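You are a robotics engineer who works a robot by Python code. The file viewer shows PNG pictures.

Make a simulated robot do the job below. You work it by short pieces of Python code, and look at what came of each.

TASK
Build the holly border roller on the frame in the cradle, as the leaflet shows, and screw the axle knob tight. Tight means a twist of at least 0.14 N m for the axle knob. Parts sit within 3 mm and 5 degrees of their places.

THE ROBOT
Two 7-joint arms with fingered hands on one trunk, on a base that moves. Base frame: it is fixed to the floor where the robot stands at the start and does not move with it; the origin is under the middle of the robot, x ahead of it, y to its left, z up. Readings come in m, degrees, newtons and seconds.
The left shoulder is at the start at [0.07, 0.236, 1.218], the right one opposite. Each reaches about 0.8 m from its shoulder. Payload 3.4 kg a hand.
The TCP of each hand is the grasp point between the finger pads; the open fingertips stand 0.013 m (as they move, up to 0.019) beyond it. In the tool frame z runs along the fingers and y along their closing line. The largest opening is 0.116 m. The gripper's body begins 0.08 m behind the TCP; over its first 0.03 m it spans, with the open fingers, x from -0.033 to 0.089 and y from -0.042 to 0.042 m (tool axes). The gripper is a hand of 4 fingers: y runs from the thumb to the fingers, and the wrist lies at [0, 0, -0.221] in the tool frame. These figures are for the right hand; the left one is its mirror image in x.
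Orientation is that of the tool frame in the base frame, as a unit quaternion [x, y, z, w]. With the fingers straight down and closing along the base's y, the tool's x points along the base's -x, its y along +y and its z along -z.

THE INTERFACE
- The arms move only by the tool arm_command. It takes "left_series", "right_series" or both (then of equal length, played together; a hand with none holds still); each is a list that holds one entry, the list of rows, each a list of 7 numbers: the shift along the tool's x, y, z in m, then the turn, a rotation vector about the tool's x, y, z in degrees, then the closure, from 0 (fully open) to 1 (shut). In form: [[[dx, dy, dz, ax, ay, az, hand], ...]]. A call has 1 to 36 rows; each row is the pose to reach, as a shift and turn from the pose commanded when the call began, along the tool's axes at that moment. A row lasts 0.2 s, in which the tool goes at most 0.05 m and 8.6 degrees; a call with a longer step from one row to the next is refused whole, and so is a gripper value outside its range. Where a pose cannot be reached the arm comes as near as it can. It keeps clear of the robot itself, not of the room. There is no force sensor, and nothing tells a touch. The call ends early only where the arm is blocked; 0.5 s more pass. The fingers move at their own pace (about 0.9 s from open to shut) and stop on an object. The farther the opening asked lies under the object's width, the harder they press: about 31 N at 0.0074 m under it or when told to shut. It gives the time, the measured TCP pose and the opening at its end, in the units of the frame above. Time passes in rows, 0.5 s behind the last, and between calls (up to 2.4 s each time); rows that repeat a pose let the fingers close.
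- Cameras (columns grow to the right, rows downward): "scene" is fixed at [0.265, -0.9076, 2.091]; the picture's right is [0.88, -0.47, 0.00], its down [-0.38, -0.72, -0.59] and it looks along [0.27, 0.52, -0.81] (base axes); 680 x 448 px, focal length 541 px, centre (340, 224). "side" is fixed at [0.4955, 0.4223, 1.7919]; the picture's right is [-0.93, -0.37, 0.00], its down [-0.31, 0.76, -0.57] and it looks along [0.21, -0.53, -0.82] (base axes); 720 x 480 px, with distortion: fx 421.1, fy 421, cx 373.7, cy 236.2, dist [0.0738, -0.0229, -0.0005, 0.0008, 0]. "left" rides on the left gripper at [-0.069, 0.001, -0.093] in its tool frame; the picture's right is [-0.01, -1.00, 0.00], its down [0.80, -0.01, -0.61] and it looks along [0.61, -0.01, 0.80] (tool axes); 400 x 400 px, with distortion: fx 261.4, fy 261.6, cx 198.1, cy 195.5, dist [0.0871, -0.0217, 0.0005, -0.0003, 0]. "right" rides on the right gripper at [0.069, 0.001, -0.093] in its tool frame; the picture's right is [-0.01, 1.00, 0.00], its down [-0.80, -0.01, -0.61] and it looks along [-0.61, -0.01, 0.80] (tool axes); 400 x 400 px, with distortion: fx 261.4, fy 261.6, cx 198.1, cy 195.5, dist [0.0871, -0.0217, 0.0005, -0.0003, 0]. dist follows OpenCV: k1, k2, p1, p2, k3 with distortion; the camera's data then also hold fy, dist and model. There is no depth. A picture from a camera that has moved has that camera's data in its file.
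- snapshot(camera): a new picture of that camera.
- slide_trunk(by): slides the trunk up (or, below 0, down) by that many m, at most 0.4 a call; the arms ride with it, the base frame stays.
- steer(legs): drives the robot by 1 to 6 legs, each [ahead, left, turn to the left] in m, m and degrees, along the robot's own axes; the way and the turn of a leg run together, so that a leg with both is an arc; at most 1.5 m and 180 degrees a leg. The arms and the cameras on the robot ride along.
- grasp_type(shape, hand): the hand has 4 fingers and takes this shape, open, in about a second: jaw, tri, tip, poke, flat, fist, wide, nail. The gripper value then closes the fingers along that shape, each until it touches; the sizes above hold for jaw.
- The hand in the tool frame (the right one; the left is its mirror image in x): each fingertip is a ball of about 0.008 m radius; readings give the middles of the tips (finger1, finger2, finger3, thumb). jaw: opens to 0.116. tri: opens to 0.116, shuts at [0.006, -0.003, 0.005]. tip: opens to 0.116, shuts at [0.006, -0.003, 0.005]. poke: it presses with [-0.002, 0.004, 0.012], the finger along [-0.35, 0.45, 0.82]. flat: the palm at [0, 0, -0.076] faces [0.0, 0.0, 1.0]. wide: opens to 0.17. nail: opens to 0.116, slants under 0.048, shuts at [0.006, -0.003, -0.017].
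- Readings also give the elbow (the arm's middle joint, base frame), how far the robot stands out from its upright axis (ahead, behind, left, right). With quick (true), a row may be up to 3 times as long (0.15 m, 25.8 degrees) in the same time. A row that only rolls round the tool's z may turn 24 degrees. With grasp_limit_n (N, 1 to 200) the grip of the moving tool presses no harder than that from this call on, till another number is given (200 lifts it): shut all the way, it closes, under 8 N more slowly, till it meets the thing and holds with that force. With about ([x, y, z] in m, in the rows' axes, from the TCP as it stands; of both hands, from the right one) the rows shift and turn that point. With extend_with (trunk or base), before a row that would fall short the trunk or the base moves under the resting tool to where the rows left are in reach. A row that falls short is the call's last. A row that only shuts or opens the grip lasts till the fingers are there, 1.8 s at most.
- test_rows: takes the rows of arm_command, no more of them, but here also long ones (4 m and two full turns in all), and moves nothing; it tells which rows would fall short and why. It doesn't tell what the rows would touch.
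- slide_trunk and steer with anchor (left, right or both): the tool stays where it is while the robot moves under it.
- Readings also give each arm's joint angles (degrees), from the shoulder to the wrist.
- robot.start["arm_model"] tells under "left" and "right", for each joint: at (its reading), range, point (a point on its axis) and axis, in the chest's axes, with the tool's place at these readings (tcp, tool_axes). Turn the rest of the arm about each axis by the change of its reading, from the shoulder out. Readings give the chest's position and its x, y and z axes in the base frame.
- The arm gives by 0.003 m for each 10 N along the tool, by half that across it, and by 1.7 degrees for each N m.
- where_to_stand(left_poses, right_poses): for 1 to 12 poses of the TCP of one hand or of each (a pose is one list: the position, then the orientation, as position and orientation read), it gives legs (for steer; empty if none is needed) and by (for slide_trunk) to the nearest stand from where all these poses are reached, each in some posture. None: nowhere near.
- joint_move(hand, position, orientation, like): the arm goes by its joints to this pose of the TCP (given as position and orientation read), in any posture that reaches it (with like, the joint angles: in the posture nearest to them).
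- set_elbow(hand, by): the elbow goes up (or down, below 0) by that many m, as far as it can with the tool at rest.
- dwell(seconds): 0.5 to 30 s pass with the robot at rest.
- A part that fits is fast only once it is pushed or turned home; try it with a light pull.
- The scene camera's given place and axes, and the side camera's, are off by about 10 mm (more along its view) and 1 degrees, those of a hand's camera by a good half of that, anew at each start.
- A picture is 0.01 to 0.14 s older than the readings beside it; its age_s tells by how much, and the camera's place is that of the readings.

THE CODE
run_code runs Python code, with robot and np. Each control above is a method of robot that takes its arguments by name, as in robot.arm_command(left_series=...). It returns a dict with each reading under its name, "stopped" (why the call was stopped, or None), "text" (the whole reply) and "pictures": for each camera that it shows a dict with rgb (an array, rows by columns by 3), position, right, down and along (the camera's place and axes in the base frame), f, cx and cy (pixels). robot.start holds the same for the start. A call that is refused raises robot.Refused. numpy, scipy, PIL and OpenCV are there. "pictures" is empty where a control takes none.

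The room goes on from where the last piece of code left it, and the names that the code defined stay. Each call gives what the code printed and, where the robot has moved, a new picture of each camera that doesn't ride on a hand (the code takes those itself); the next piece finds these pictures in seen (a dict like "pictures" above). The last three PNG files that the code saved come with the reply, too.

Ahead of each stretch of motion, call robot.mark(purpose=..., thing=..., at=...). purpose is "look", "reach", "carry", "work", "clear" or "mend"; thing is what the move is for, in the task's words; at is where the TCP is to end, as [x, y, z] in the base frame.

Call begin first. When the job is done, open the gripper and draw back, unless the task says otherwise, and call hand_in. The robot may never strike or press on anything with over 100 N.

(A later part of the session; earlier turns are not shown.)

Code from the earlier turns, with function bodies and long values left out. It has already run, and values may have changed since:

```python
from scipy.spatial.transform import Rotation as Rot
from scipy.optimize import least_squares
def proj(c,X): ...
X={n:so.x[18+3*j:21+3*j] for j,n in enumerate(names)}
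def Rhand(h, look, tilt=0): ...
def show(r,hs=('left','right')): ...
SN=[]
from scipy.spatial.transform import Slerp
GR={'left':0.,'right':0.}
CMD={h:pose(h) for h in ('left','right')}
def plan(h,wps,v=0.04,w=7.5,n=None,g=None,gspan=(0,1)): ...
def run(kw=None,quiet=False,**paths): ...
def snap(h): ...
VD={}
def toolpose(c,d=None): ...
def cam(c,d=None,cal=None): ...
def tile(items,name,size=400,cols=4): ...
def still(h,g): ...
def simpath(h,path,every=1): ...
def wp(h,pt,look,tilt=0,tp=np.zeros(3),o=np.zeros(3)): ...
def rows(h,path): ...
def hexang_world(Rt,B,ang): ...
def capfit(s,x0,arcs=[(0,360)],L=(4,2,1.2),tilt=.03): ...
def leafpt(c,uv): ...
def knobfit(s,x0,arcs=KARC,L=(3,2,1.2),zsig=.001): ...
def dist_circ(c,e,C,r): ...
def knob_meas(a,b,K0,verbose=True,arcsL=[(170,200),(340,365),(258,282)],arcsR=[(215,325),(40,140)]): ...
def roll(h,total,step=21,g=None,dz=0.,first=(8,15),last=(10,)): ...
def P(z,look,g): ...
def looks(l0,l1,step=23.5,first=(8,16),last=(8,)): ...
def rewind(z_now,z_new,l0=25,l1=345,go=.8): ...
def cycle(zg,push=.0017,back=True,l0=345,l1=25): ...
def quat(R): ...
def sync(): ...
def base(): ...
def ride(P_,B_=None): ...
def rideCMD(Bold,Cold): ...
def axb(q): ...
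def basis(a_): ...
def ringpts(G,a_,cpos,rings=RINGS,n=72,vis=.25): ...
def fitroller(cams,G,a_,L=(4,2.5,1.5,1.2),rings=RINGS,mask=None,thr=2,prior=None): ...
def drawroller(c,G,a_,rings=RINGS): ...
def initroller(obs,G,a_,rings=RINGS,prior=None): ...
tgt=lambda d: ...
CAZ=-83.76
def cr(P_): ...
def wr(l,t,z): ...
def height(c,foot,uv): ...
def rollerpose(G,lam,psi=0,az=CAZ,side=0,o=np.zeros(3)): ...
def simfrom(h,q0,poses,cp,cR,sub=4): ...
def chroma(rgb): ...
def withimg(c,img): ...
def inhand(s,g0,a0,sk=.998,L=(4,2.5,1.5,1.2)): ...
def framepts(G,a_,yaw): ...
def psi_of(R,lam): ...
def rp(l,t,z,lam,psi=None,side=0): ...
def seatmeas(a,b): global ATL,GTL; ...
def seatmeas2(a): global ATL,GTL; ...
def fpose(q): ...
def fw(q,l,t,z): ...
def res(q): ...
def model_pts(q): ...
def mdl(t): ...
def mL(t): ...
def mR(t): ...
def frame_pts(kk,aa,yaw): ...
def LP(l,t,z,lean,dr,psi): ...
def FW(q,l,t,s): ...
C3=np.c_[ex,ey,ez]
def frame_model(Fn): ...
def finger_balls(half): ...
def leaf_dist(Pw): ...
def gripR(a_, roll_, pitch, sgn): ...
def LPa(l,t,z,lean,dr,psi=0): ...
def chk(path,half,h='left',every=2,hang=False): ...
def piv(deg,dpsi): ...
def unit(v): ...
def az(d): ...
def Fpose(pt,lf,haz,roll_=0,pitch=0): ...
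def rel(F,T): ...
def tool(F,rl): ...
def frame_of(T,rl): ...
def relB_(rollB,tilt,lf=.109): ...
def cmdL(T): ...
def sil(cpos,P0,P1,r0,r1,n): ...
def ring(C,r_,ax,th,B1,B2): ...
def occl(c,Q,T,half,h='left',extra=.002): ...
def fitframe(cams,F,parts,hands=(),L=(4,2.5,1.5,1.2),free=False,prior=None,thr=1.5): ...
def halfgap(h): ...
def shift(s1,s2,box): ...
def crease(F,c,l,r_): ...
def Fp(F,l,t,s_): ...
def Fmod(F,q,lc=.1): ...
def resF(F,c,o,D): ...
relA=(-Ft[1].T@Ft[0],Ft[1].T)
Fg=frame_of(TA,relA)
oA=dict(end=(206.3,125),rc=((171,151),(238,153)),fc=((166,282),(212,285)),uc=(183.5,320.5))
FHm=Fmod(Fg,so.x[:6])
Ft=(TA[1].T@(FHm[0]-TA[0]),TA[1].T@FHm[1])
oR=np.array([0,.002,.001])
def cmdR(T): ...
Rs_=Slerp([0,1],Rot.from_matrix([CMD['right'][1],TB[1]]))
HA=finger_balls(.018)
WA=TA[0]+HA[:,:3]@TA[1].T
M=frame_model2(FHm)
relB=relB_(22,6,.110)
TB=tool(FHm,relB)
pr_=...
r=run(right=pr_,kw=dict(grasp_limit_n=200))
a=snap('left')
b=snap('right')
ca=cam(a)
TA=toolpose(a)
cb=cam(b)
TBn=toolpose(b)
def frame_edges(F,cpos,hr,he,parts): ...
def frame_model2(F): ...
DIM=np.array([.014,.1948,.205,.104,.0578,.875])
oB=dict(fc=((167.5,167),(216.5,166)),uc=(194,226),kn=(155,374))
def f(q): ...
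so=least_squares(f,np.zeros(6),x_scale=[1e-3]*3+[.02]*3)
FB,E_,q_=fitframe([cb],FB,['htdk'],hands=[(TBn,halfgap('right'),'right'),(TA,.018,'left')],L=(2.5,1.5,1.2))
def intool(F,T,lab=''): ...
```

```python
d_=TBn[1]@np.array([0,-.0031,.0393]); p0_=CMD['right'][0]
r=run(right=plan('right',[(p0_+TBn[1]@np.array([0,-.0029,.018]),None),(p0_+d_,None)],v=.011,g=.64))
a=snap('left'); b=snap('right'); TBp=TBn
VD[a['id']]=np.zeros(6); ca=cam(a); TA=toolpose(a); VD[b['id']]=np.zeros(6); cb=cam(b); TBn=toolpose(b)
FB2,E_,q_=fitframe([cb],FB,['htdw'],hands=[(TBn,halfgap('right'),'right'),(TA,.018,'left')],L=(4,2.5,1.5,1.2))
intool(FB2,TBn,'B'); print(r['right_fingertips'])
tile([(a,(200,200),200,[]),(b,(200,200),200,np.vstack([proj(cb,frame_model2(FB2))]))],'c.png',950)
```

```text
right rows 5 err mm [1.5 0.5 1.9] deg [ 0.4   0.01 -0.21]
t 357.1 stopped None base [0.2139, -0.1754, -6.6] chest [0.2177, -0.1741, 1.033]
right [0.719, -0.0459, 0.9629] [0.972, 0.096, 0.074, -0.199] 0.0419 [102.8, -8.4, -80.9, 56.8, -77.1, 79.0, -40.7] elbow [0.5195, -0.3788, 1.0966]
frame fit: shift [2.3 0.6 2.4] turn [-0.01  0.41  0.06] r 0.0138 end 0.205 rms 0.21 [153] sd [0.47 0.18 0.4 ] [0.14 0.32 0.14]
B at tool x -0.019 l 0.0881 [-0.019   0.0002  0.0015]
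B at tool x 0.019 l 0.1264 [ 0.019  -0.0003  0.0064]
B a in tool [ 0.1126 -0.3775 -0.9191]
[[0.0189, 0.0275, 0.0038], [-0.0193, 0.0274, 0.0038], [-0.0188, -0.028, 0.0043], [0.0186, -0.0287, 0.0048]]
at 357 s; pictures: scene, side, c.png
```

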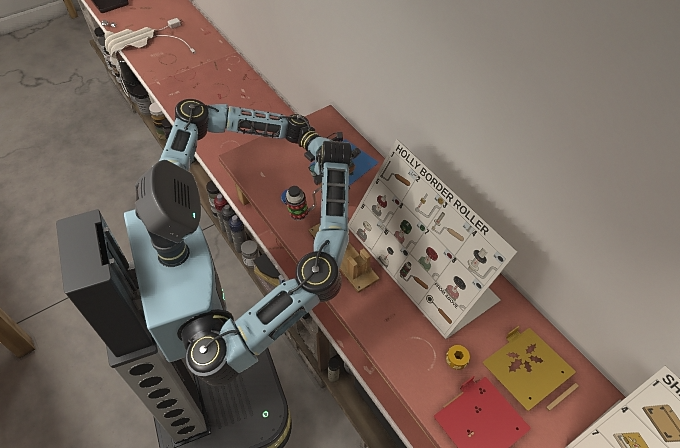

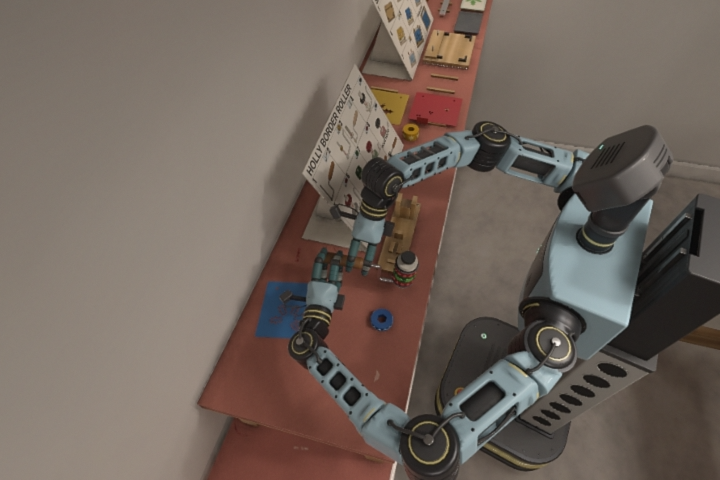

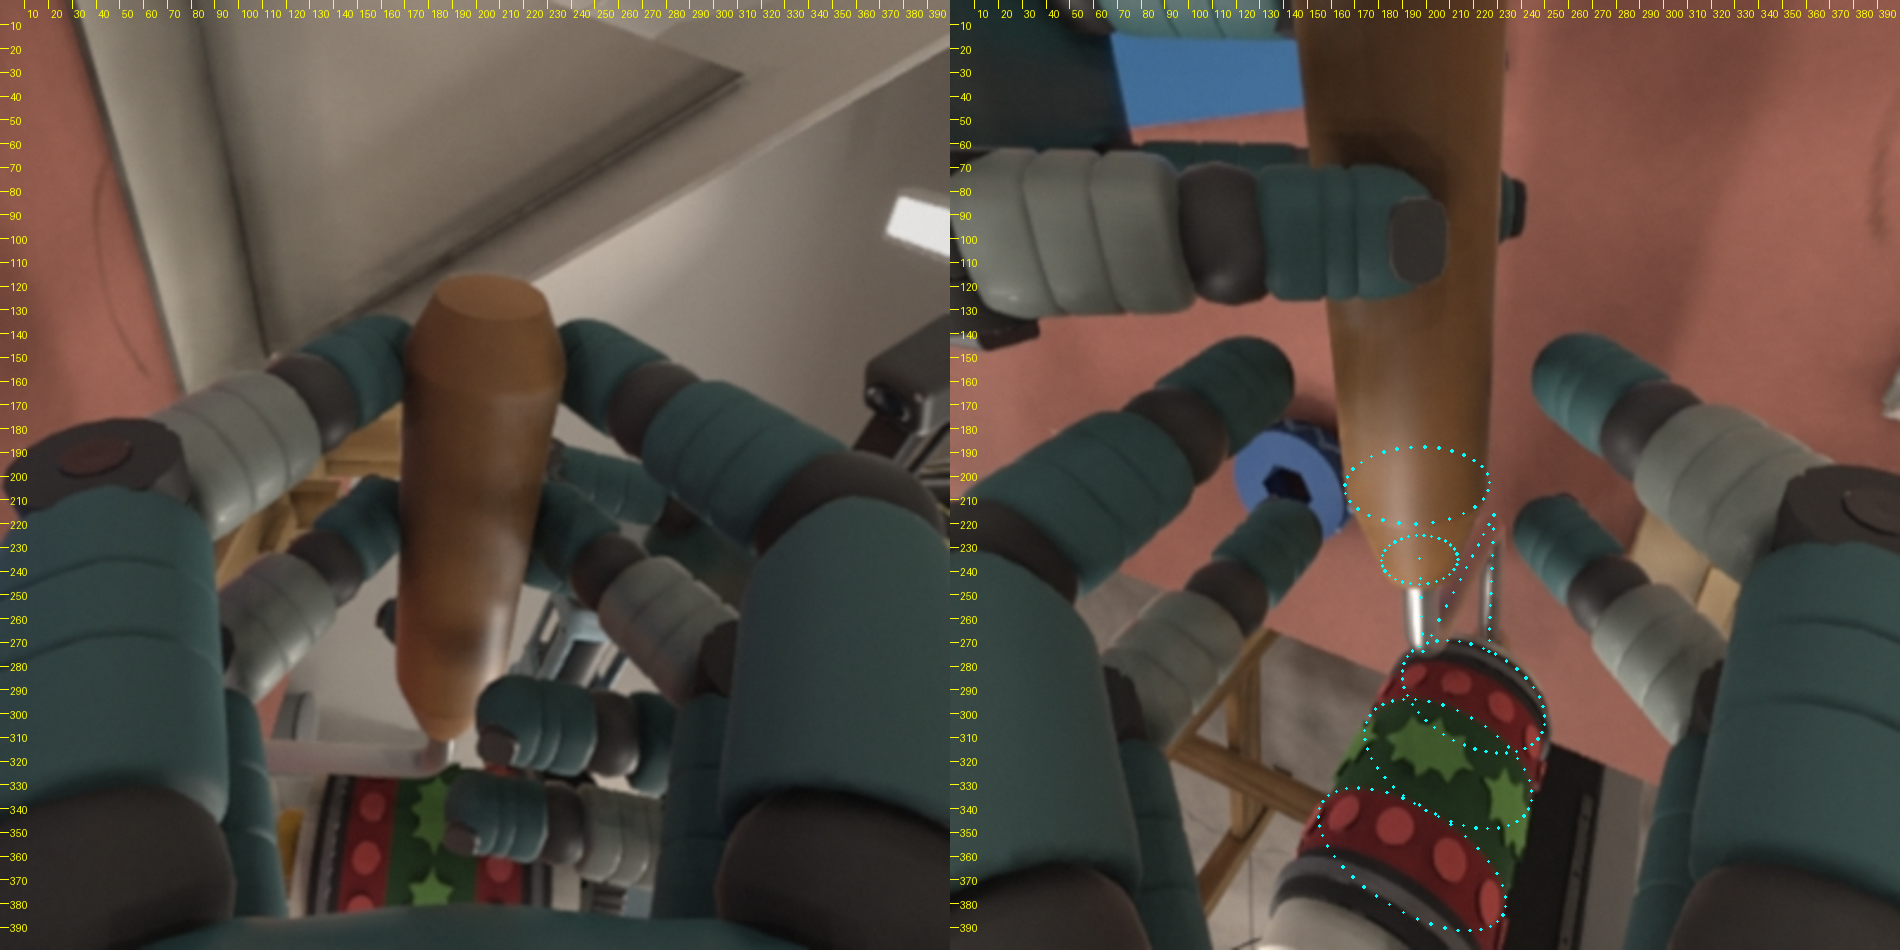

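```python
pg=CMD['right'][0]+TBn[1]@np.array([.001,0,.0004]); Rc_=CMD['right'][1]
r=run(right=[(pg,Rc_,.68),(pg,Rc_,1.),(pg,Rc_,1.)])
print(r['right_fingertips'],r['left_fingertips'],r['left_position'])
ap=a; a=snap('left'); b=snap('right')
print(shift(ap,a,(140,330,180,368)),shift(ap,a,(180,112,232,165)))
VD[b['id']]=np.zeros(6); cb=cam(b); TBn=toolpose(b)
FB3,E_,q_=fitframe([cb],FB2,['htdw'],hands=[(TBn,halfgap('right'),'right'),(TA,.018,'left')],L=(4,2.5,1.5,1.2)); intool(FB3,TBn,'B')
tile([(a,(200,200),200,[]),(b,(200,200),200,E_[0])],'c.png',950)
```

```text
right rows 3 err mm [ 0.  -0.8  2.8] deg [ 0.41 -0.1  -0.23]
t 358.8 stopped None base [0.2139, -0.1754, -6.6] chest [0.2177, -0.174, 1.033]
right [0.7185, -0.0469, 0.9637] [0.972, 0.096, 0.075, -0.199] 0.0219 [102.9, -8.6, -80.9, 56.4, -77.2, 79.0, -40.9] elbow [0.5198, -0.3778, 1.0965]
[[0.0182, 0.0182, 0.0036], [-0.0186, 0.0147, 0.0041], [-0.0186, -0.0135, 0.0038], [0.0188, -0.0179, 0.0027]] [[-0.0193, 0.0165, 0.004], [0.0199, 0.0191, 0.0043], [0.019, -0.0175, 0.0033], [-0.0181, -0.019, 0.0037]] [0.7802, -0.0307, 0.9648]
(np.float64(1.68), np.float64(-0.22), 0.97) (np.float64(0.0), np.float64(0.17), 1.0)
frame fit: shift [ 1.  -1.5  1. ] turn [-0.25  1.19  0.59] r 0.014 end 0.205 rms 0.2 [114] sd [0.5  0.11 0.28] [0.13 0.21 0.09]
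B at tool x -0.019 l 0.0876 [-0.019   0.0005  0.0004]
B at tool x 0.019 l 0.1261 [ 0.019  -0.      0.0062]
B a in tool [ 0.1354 -0.3766 -0.9164]
at 359 s; pictures: scene, side, c.png
```

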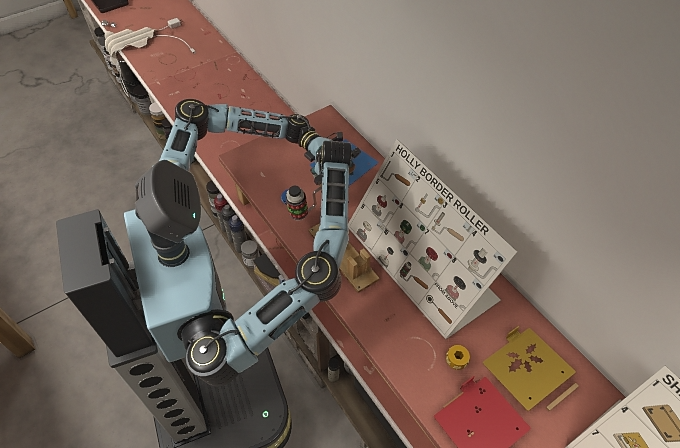

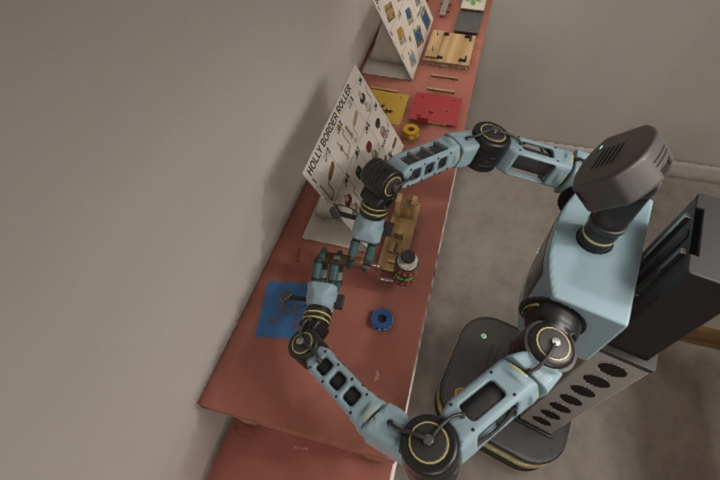

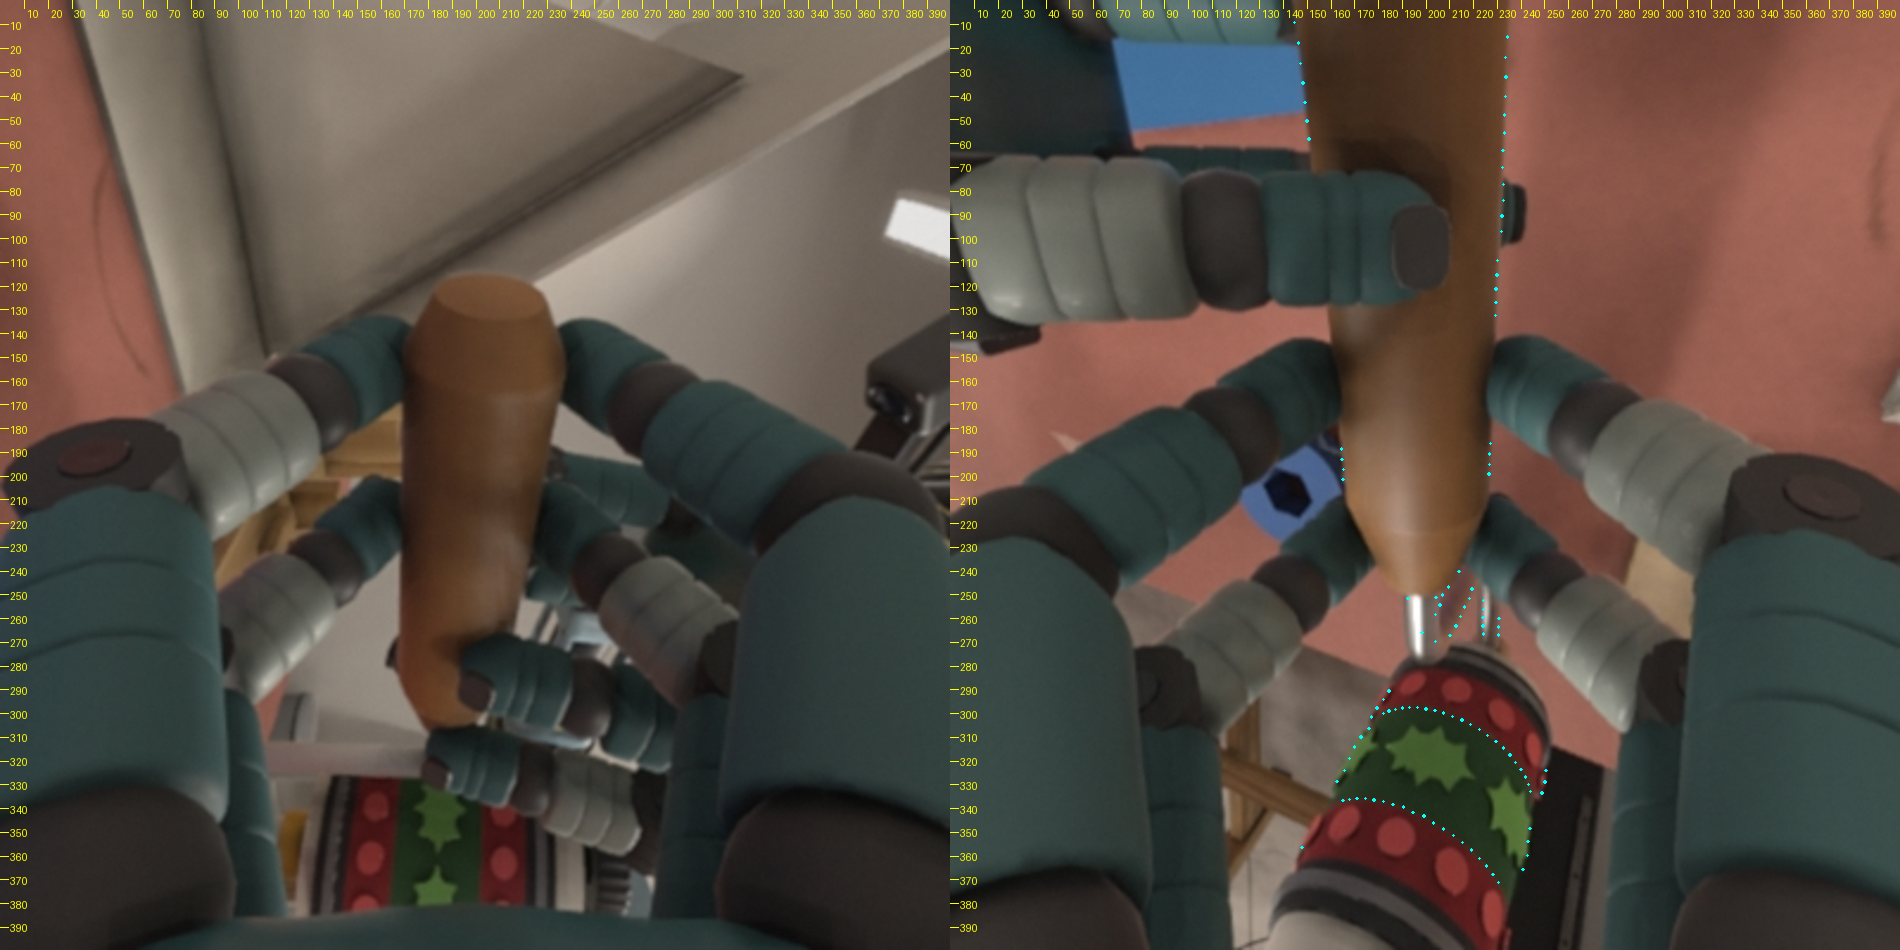

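```python
r=run(left=still('left',.80)+still('left',.74)+still('left',.68)*2); show(r,['right'])
print(r['right_fingertips'],r['left_fingertips'])
bp=b; a=snap('left'); b=snap('right')
print('drum in right picture moved',shift(bp,b,(165,300,240,370)))
VD[b['id']]=np.zeros(6); cb=cam(b); TBn=toolpose(b); TA=toolpose(a)
FB4,E_,q_=fitframe([cb],FB3,['htdw'],hands=[(TBn,halfgap('right'),'right'),(TA,.026,'left')],L=(6,4,2.5,1.5,1.2)); intool(FB4,TBn,'B')
tile([(a,(200,200),200,[]),(b,(200,200),200,E_[0])],'c.png',950)
```

```text
left rows 4 err mm [-1.3  3.3 -3.1] deg [ 0.06 -0.16  0.68]
t 360.9 stopped None base [0.2139, -0.1754, -6.6] chest [0.2177, -0.1741, 1.033]
left [0.779, -0.032, 0.9635] [-0.074, 0.703, -0.703, 0.078] 0.0375 [97.5, 71.0, -110.5, 91.5, 12.5, 52.7, -107.4] elbow [0.451, 0.2884, 1.0367]
t 360.9 stopped None base [0.2139, -0.1754, -6.6] chest [0.2177, -0.1741, 1.033]
right [0.7199, -0.0453, 0.9624] [0.972, 0.097, 0.079, -0.197] 0.0223 [102.8, -8.7, -81.1, 56.6, -77.5, 78.6, -40.8] elbow [0.5198, -0.3778, 1.0965]
[[0.0188, 0.019, 0.0044], [-0.0186, 0.0147, 0.0041], [-0.0186, -0.0135, 0.0038], [0.0188, -0.0179, 0.0027]] [[-0.0183, 0.0261, 0.0044], [0.0189, 0.0264, 0.0037], [0.0184, -0.0269, 0.0048], [-0.0179, -0.0268, 0.0054]]
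drum in right picture moved (np.float64(1.08), np.float64(-1.92), 0.97)
frame fit: shift [-7.   0.  -3.6] turn [-1.67 -1.7  -0.87] r 0.014 end 0.205 rms 0.22 [96] sd [0.58 0.11 0.35] [0.15 0.2  0.09]
B at tool x -0.019 l 0.0965 [-0.019   0.0001  0.0016]
B at tool x 0.019 l 0.1348 [ 0.019  -0.0001  0.0067]
B a in tool [ 0.119  -0.4066 -0.9058]
at 361 s; pictures: scene, side, c.png
```

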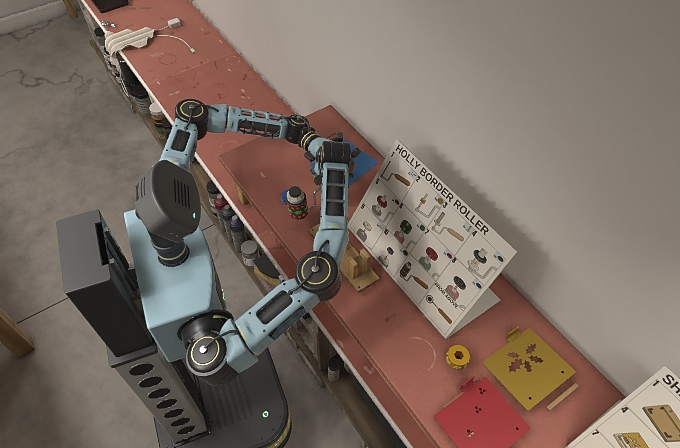

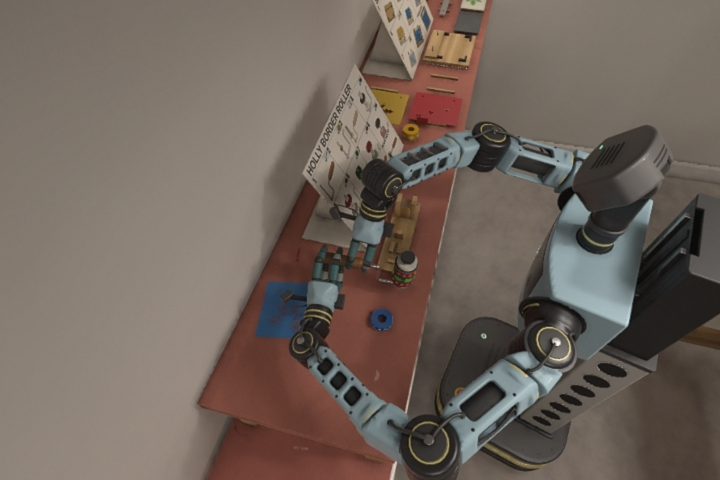

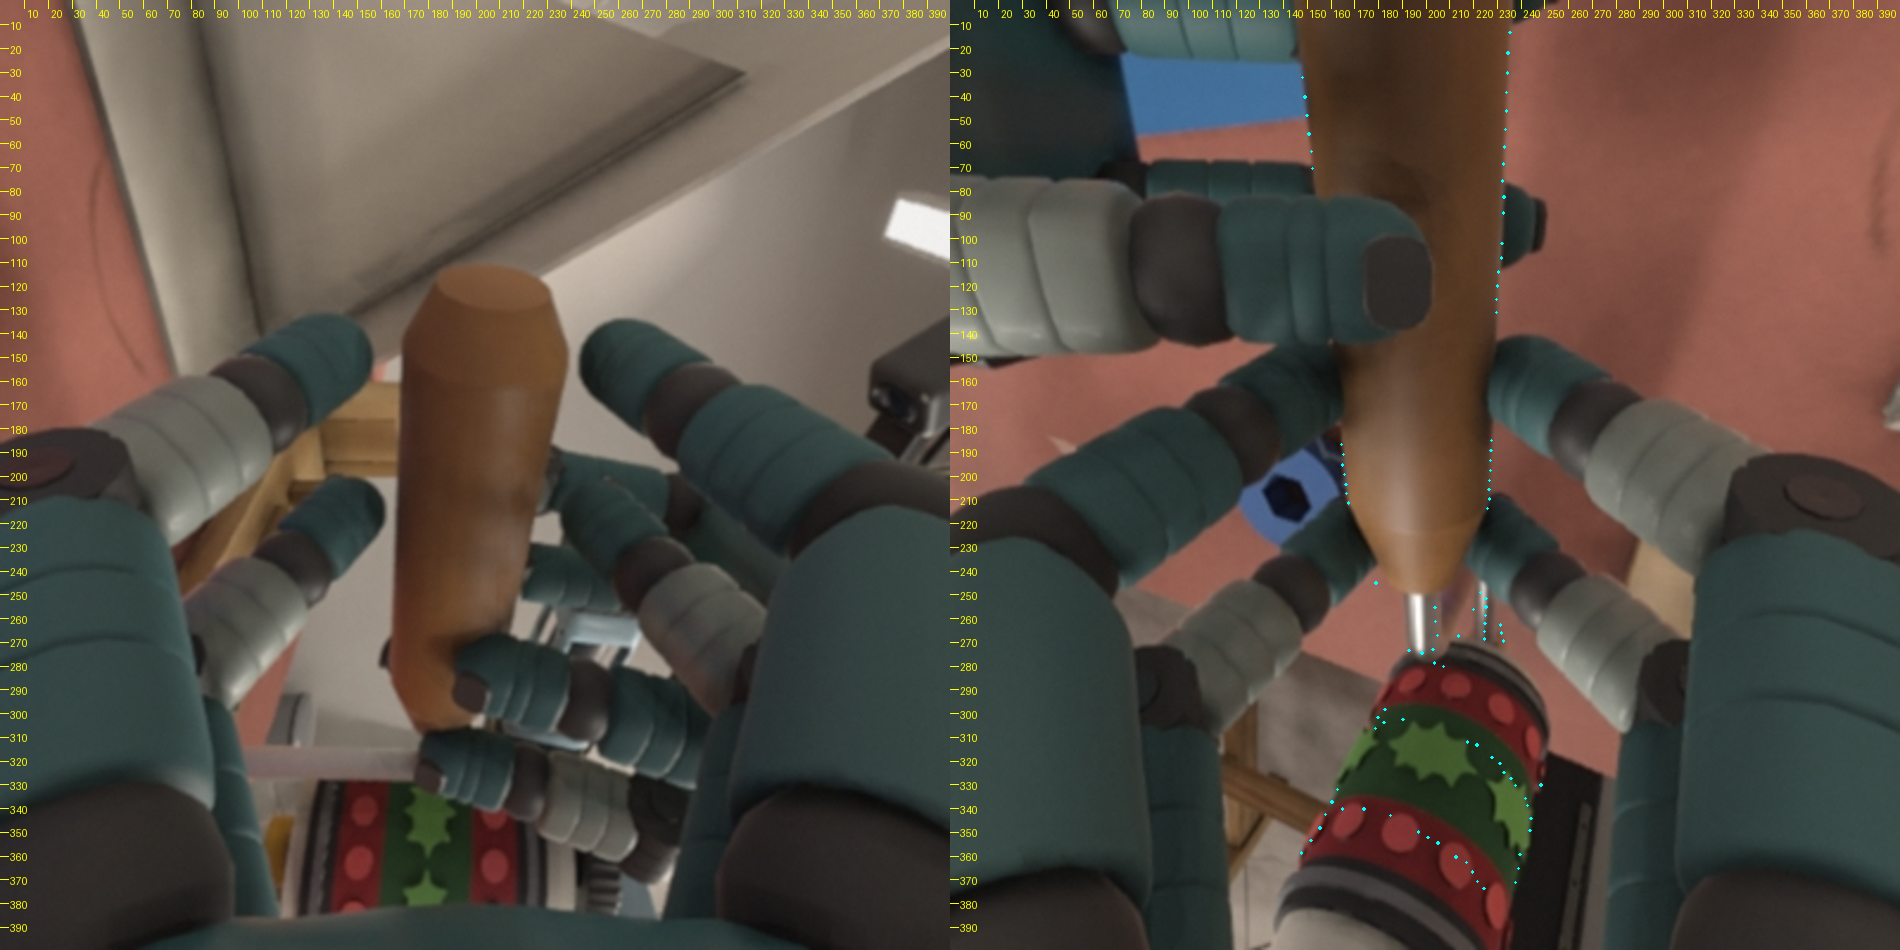

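```python
FB4,E_,q_=fitframe([cb],(FB3[0]+(TBn[0]-toolpose(bp)[0]),FB3[1]),['hdw'],hands=[(TBn,halfgap('right'),'right'),(TA,.026,'left')],L=(3,2,1.2)); FtB=intool(FB4,TBn,'B')
rs=[s for s in SN if s['h']=='right' and s['id']>190]; print([(s['id'],s['tcp'].round(3).tolist()) for s in rs])
sA=[s for s in rs if abs(s['tcp'][1]+.2293)<.001][0]; sB=[s for s in rs if s['id']==206][0]
VD[sB['id']]=np.zeros(6); cA=cam(sA); cB=cam(sB)
def box(l0,l1,t0,t1,z): return [wr(l,t,z) for l in (l0,l1) for t in (t0,t1)]
CP=np.array(box(-.018,-.008,-.014,.014,.878)+box(.014,.046,.004,.014,.883)+box(.014,.046,-.014,-.004,.883)+box(.063,.074,-.014,.014,.896)+box(.1345,.164,.015,.026,.938)+box(.1345,.164,-.026,-.015,.938)+[X['s1']])
tile([(sA,(210,100),60,proj(cA,CP)),(sA,(345,75),55,proj(cA,CP)),(sB,(215,60),60,proj(cB,CP))],'c.png',900,cols=2)
```

```text
frame fit: shift [ 0.7 -0.  -0.3] turn [ 1.28 -0.57  0.01] r 0.014 end 0.205 rms 0.17 [105] sd [0.5  0.11 0.26] [0.15 0.21 0.09]
B at tool x -0.019 l 0.0871 [-0.019   0.0008  0.0007]
B at tool x 0.019 l 0.1255 [0.019  0.0002 0.0062]
B a in tool [ 0.1299 -0.3556 -0.9256]
[(192, [0.666, -0.135, 1.022]), (196, [0.666, -0.135, 1.022]), (202, [0.666, -0.136, 1.021]), (206, [0.666, -0.136, 1.021]), (210, [0.703, -0.482, 0.984]), (212, [0.703, -0.482, 0.984]), (216, [0.703, -0.483, 0.984]), (220, [0.703, -0.482, 0.984]), (222, [0.703, -0.482, 0.984]), (233, [0.684, -0.229, 1.062]), (235, [0.715, -0.064, 0.997]), (237, [0.719, -0.046, 0.963]), (239, [0.718, -0.047, 0.964]), (241, [0.72, -0.045, 0.962])]
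at 361 s; pictures: c.png
```

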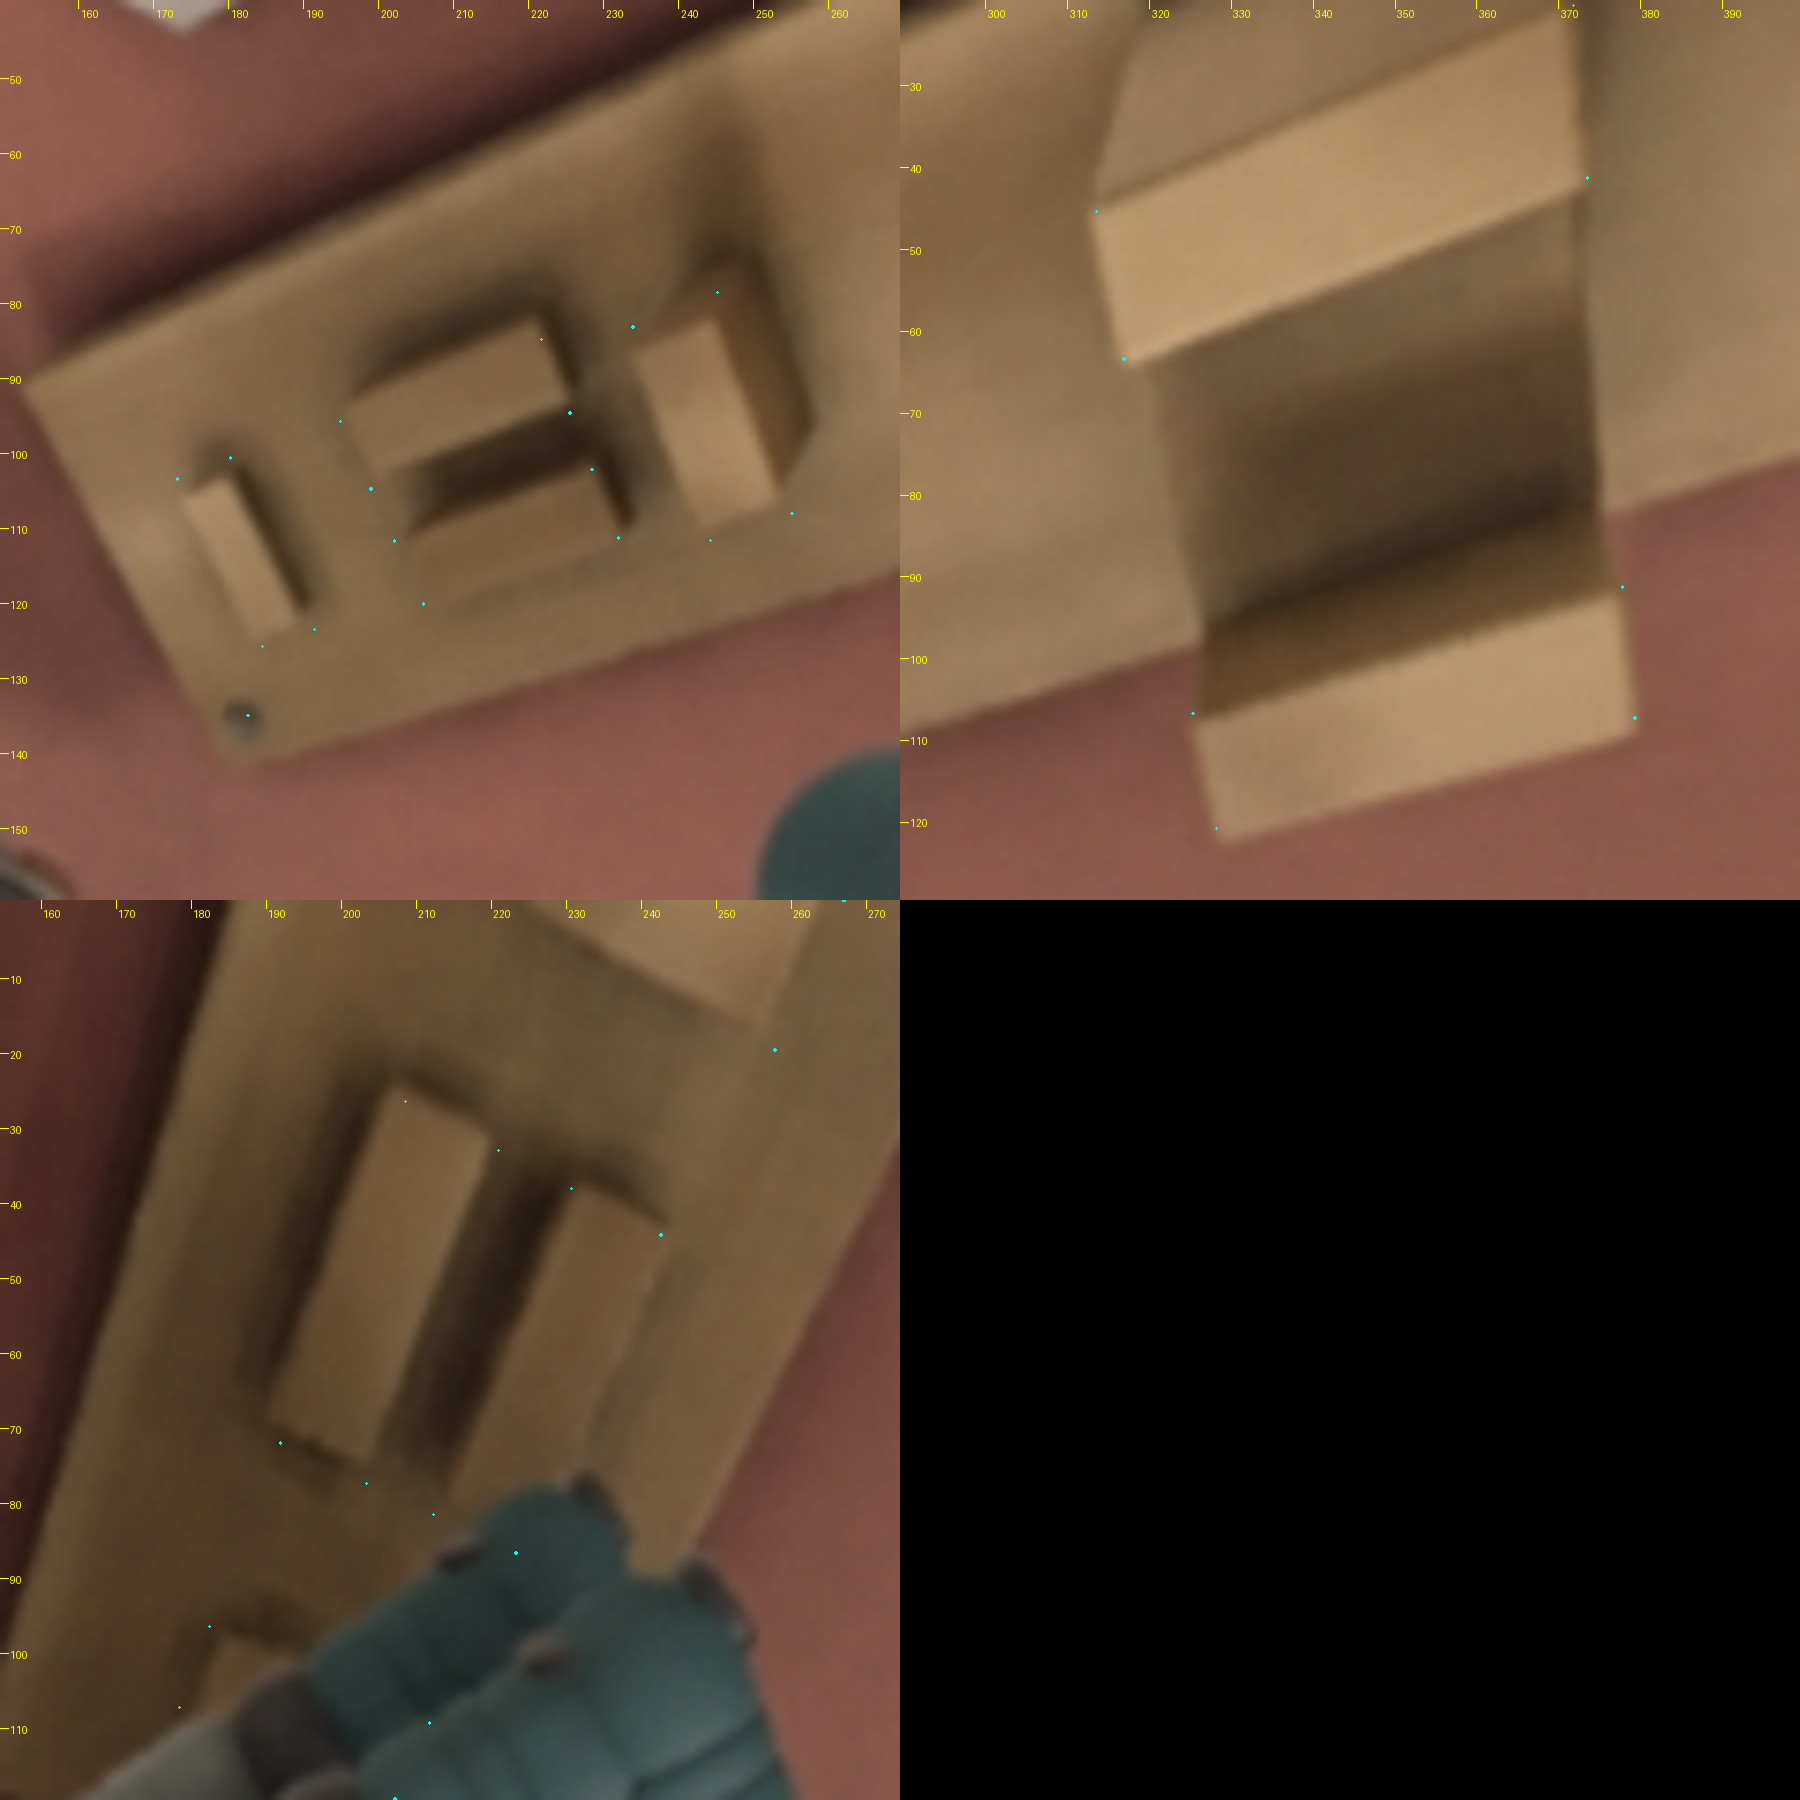

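```python
relB=(-FtB[1].T@FtB[0],FtB[1].T)
oR=TBn[0]-CMD['right'][0]; dRr=TBn[1]@CMD['right'][1].T; oL=TA[0]-CMD['left'][0]; dRo=TA[1]@CMD['left'][1].T; print(oR,oL)
def cmdR(T): return (T[0]-oR,dRr.T@T[1])
def FC(l,t,z,azc=0,pitch=0,roll_=0): return Fpose(wr(l,t,z),0,CAZ+azc,roll_,pitch)
Fnow=frame_of(TBn,relB); print(cr(Fnow[0]),C3.T@Fnow[1][:,0])
pr_=plan('right',[cmdR(tool(FC(-.105,-.06,.972,72,3),relB)),cmdR(tool(FC(-.095,-.06,.978,45,1),relB)),cmdR(tool(FC(-.04,-.025,.976,17),relB)),cmdR(tool(FC(-.004,-.001,.97,1),relB)),cmdR(tool(FC(-.0015,0,.961),relB))],v=.016,w=4.6)
pl1=plan('left',[(CMD['left'][0]-TA[1][:,2]*.055,None)],g=.62,n=4); sv=CMD['left'],GR['left']; CMD['left']=pl1[-1][:2]; GR['left']=.62
LW=wp('left',wr(-.115,0,.975),276.2,-14)
Rl_=Slerp([0,1],Rot.from_matrix([TA[1],Rhand('left',215,0)]))
pl2=plan('left',[cmdL((wr(-.215,.095,1.0),Rl_(.45).as_matrix())),cmdL((wr(-.21,.05,1.01),Rl_(.95).as_matrix())),cmdL(LW)],g=.72,v=.03,w=7)
CMD['left'],GR['left']=sv
pl=pl1+pl2; pr_=still('right',1.)*3+pr_; N=max(len(pl),len(pr_)); print(len(pl),len(pr_))
pl=pl+[pl[-1]]*(N-len(pl)); pr_=pr_+[pr_[-1]]*(N-len(pr_))
chk(pl,.028,every=4); simpath('right',pr_,every=5)
for i in range(0,N,2):
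    TBi=(pr_[i][0]+oR,dRr@pr_[i][1]); F=frame_of(TBi,relB); M=frame_model2(F); HB=finger_balls(.018)*[-1,1,1,1]; WB=TBi[0]+HB[:,:3]@TBi[1].T
    HA=finger_balls(.028); WA=pl[i][0]+oL+HA[:,:3]@pl[i][1].T
    print(i,'drum',cr(F[0])[0],'leaf',(leaf_dist(M).min()*1e3).round(),round((leaf_dist(WB)-HB[:,3]).min()*1e3),'A-roller',round((np.linalg.norm(M[:,None]-WA[None],axis=2)-HA[:,3][None]).min()*1e3),'A-B',round((np.linalg.norm(WA[:,None]-WB[None],axis=2)-HA[:,3:4]-HB[:,3][None]).min()*1e3),'low',M[:,2].min().round(3))
print(robot.test_rows(left_series=[rows('left',pl)],right_series=[rows('right',pr_)])['text'][:200])
```

```text
[0.002  0.0011 0.0011] [-0.0014  0.0029 -0.0025]
[[-76.  -38.8 951.8]] [-0.1193  0.9908  0.0639]
27 26
0 [  97.   71. -111.   90.   12.   55. -107.] 0.0000 tcp [-100.1  125.5  966.6] leaf 88 low 0.908
4 [ 101.   78. -111.   89.    5.   60. -100.] 0.0000 tcp [-153.8  119.2  970.5] leaf 144 low 0.914
8 [ 116.   84. -105.   93.  -35.   69.  -59.] 0.0000 tcp [-205.4  104.2  996.9] leaf 187 low 0.961
12 [ 124.   76. -101.   97.  -57.   85.  -31.] 0.0000 tcp [-212.2   80.  1007.9] leaf 191 low 0.979
16 [ 127.   62. -100.   97.  -67.  104.  -13.] 0.0000 tcp [-207.6   52.8 1012.5] leaf 183 low 0.995
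20 [ 126.   63. -100.  101.  -63.  103.   17.] 0.0000 tcp [-184.9   30.3 1006.2] leaf 169 low 0.988
24 [ 125.   62. -100.  108.  -61.   94.   51.] 0.0000 tcp [-135.     8.4  987.2] leaf 138 low 0.969
26 [ 124.   60. -100.  111.  -61.   90.   64.] 0.0000 tcp [-112.     1.   977.5] leaf 123 low 0.959
0 [102.  -9. -81.  56. -77.  79. -41.] 0.0 elbow [ 0.523 -0.376  1.095] wrist [ 0.695 -0.134  1.163]
5 [105.  -6. -82.  64. -80.  78. -24.] 0.0 elbow [ 0.522 -0.39   1.107] wrist [ 0.668 -0.131  1.175]
10 [109.  -0. -83.  78. -84.  80.   7.] 0.0 elbow [ 0.517 -0.415  1.125] wrist [ 0.623 -0.136  1.185]
15 [111.   7. -84.  89. -87.  86.  33.] 0.0 elbow [ 0.511 -0.45   1.134] wrist [ 0.598 -0.162  1.187]
20 [111.  15. -85.  97. -89.  92.  53.] 0.0 elbow [ 0.503 -0.487  1.135] wrist [ 0.592 -0.199  1.184]
25 [111.  19. -87. 101. -91.  96.  70.] 0.0 elbow [ 0.499 -0.507  1.13 ] wrist [ 0.594 -0.22   1.169]
26 [111.  19. -87. 101. -91.  96.  70.] 0.0 elbow [ 0.499 -0.507  1.13 ] wrist [ 0.594 -0.22   1.169]
0 drum [-76.  -38.8 951.8] leaf 91.0 47 A-roller 9 A-B 8 low 0.894
2 drum [-76.  -38.8 951.8] leaf 91.0 47 A-roller 27 A-B 15 low 0.894
4 drum [-86.6 -46.7 959.3] leaf 79.0 57 A-roller 48 A-B 31 low 0.901
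6 drum [-97.1 -54.8 967.5] leaf 58.0 70 A-roller 87 A-B 57 low 0.91
8 drum [-104.8  -59.9  971.9] leaf 38.0 77 A-roller 109 A-B 79 low 0.914
10 drum [-107.6  -63.5  974.4] leaf 18.0 79 A-roller 122 A-B 91 low 0.916
12 drum [-103.7  -65.   976.4] leaf 22.0 84 A-roller 127 A-B 99 low 0.918
14 drum [-95.4 -60.4 977.9] leaf 35.0 79 A-roller 115 A-B 108 low 0.92
16 drum [-82.2 -50.5 978.1] leaf 46.0 78 A-roller 101 A-B 115 low 0.92
18 drum [-63.6 -39.5 977.4] leaf 58.0 81 A-roller 101 A-B 137 low 0.919
20 drum [-43.3 -27.2 976.2] leaf 70.0 84 A-roller 98 A-B 155 low 0.918
22 drum [-21.5 -14.1 974.4] leaf 83.0 88 A-roller 92 A-B 169 low 0.916
24 drum [ -3.5  -0.8 969.3] leaf 71.0 86 A-roller 81 A-B 163 low 0.911
26 drum [ -1.5  -0.  961. ] leaf 66.0 82 A-roller 64 A-B 145 low 0.903
every row is in reach
left fingertips at the last pose, as now bent (base frame): [[0.626, -0.011, 0.967], [0.628, -0.048, 0.977], [0.682, -0.043, 0.977], [0.678, -0.007, 0.967]]
right fingertips at t
at 361 s; pictures: scene, side
```

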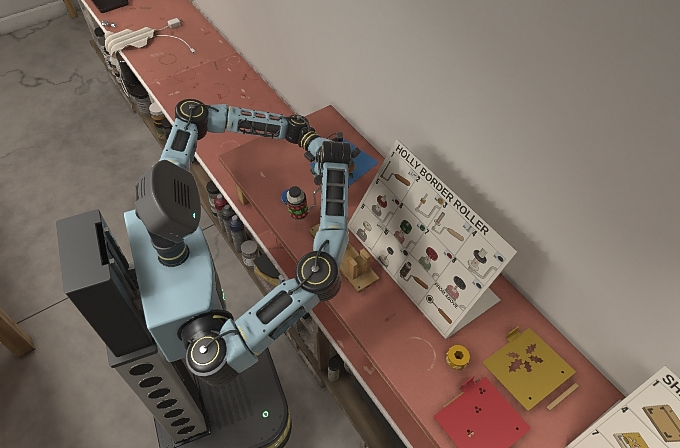

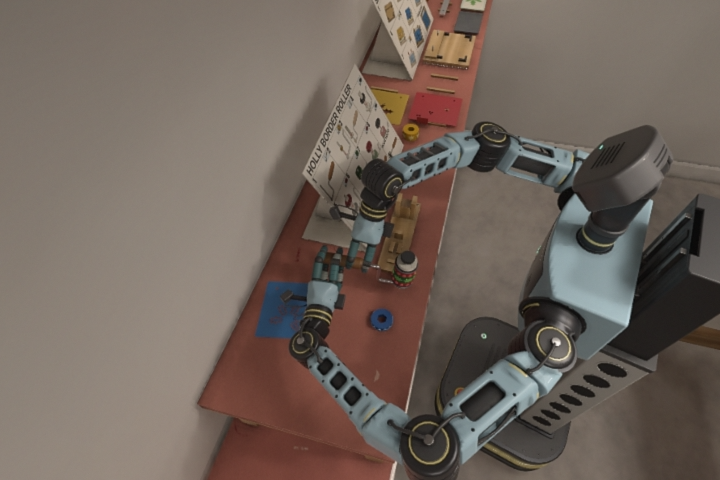

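```python
pr_=plan('right',[cmdR(tool(FC(-.118,-.062,.98,72,3),relB)),cmdR(tool(FC(-.11,-.065,.986,45,2),relB)),cmdR(tool(FC(-.045,-.028,.98,16),relB)),cmdR(tool(FC(-.004,-.001,.971,1),relB)),cmdR(tool(FC(-.0015,0,.962),relB))],v=.016,w=4.6)
pr_=still('right',1.)*3+pr_; pl=pl1+pl2; N=max(len(pl),len(pr_)); pl=pl+[pl[-1]]*(N-len(pl)); pr_=pr_+[pr_[-1]]*(N-len(pr_))
print(N,min(leaf_dist(frame_model2(frame_of((p_+oR,dRr@R_),relB))).min() for p_,R_,g_ in pr_))
robot.mark(purpose='mend',thing='roller (set it back in the cradle)',at=[float(v) for v in tool(FC(-.0015,0,.934),relB)[0]])
bp=b
r=run(left=pl,right=pr_)
a=snap('left'); b=snap('right'); print(r['right_fingertips'],'drum in right picture moved',shift(bp,b,(165,300,240,370)))
VD[a['id']]=np.zeros(6); ca=cam(a); TA=toolpose(a); VD[b['id']]=np.zeros(6); cb=cam(b); TBn=toolpose(b); Fnow=frame_of(TBn,relB)
CP=np.array(box(-.017,-.008,-.012,.012,.878)+box(.014,.046,.0045,.0145,.879)+box(.014,.046,-.0145,-.0045,.879)+box(.063,.074,-.012,.012,.896)+box(.1345,.1645,.015,.026,.938)+box(.1345,.1645,-.026,-.015,.938)+[X['s1']])
tile([(a,(200,150),130,np.vstack([proj(ca,CP),proj(ca,frame_model2(Fnow))])),(b,(200,200),200,np.vstack([proj(cb,CP),proj(cb,frame_model2(Fnow))]))],'c.png',1000)
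```

```text
27 0.03136756364268167
left rows 27 err mm [-0.6  1.2 -1.6] deg [0.15 0.   0.04]
right rows 27 err mm [-0.3 -0.2  1.3] deg [ 0.32 -0.3   0.07]
t 367.4 stopped None base [0.2139, -0.1754, -6.6] chest [0.2165, -0.1756, 1.0339]
left [0.6528, -0.0268, 0.9759] [0.735, -0.667, 0.089, 0.082] 0.0328 [132.8, 60.1, -110.5, 112.0, -58.3, 86.1, 62.3] elbow [0.4578, 0.258, 1.134]
right [0.6728, -0.2445, 0.9656] [0.719, -0.668, 0.17, -0.086] 0.0223 [119.9, 19.1, -95.8, 101.3, -83.7, 89.0, 70.2] elbow [0.4808, -0.507, 1.1656]
[[0.0198, 0.018, 0.004], [-0.0186, 0.0147, 0.0041], [-0.0186, -0.0135, 0.0038], [0.0187, -0.0185, 0.0035]] drum in right picture moved (np.float64(0.79), np.float64(0.27), 0.96)
at 367 s; pictures: scene, side, c.png
```

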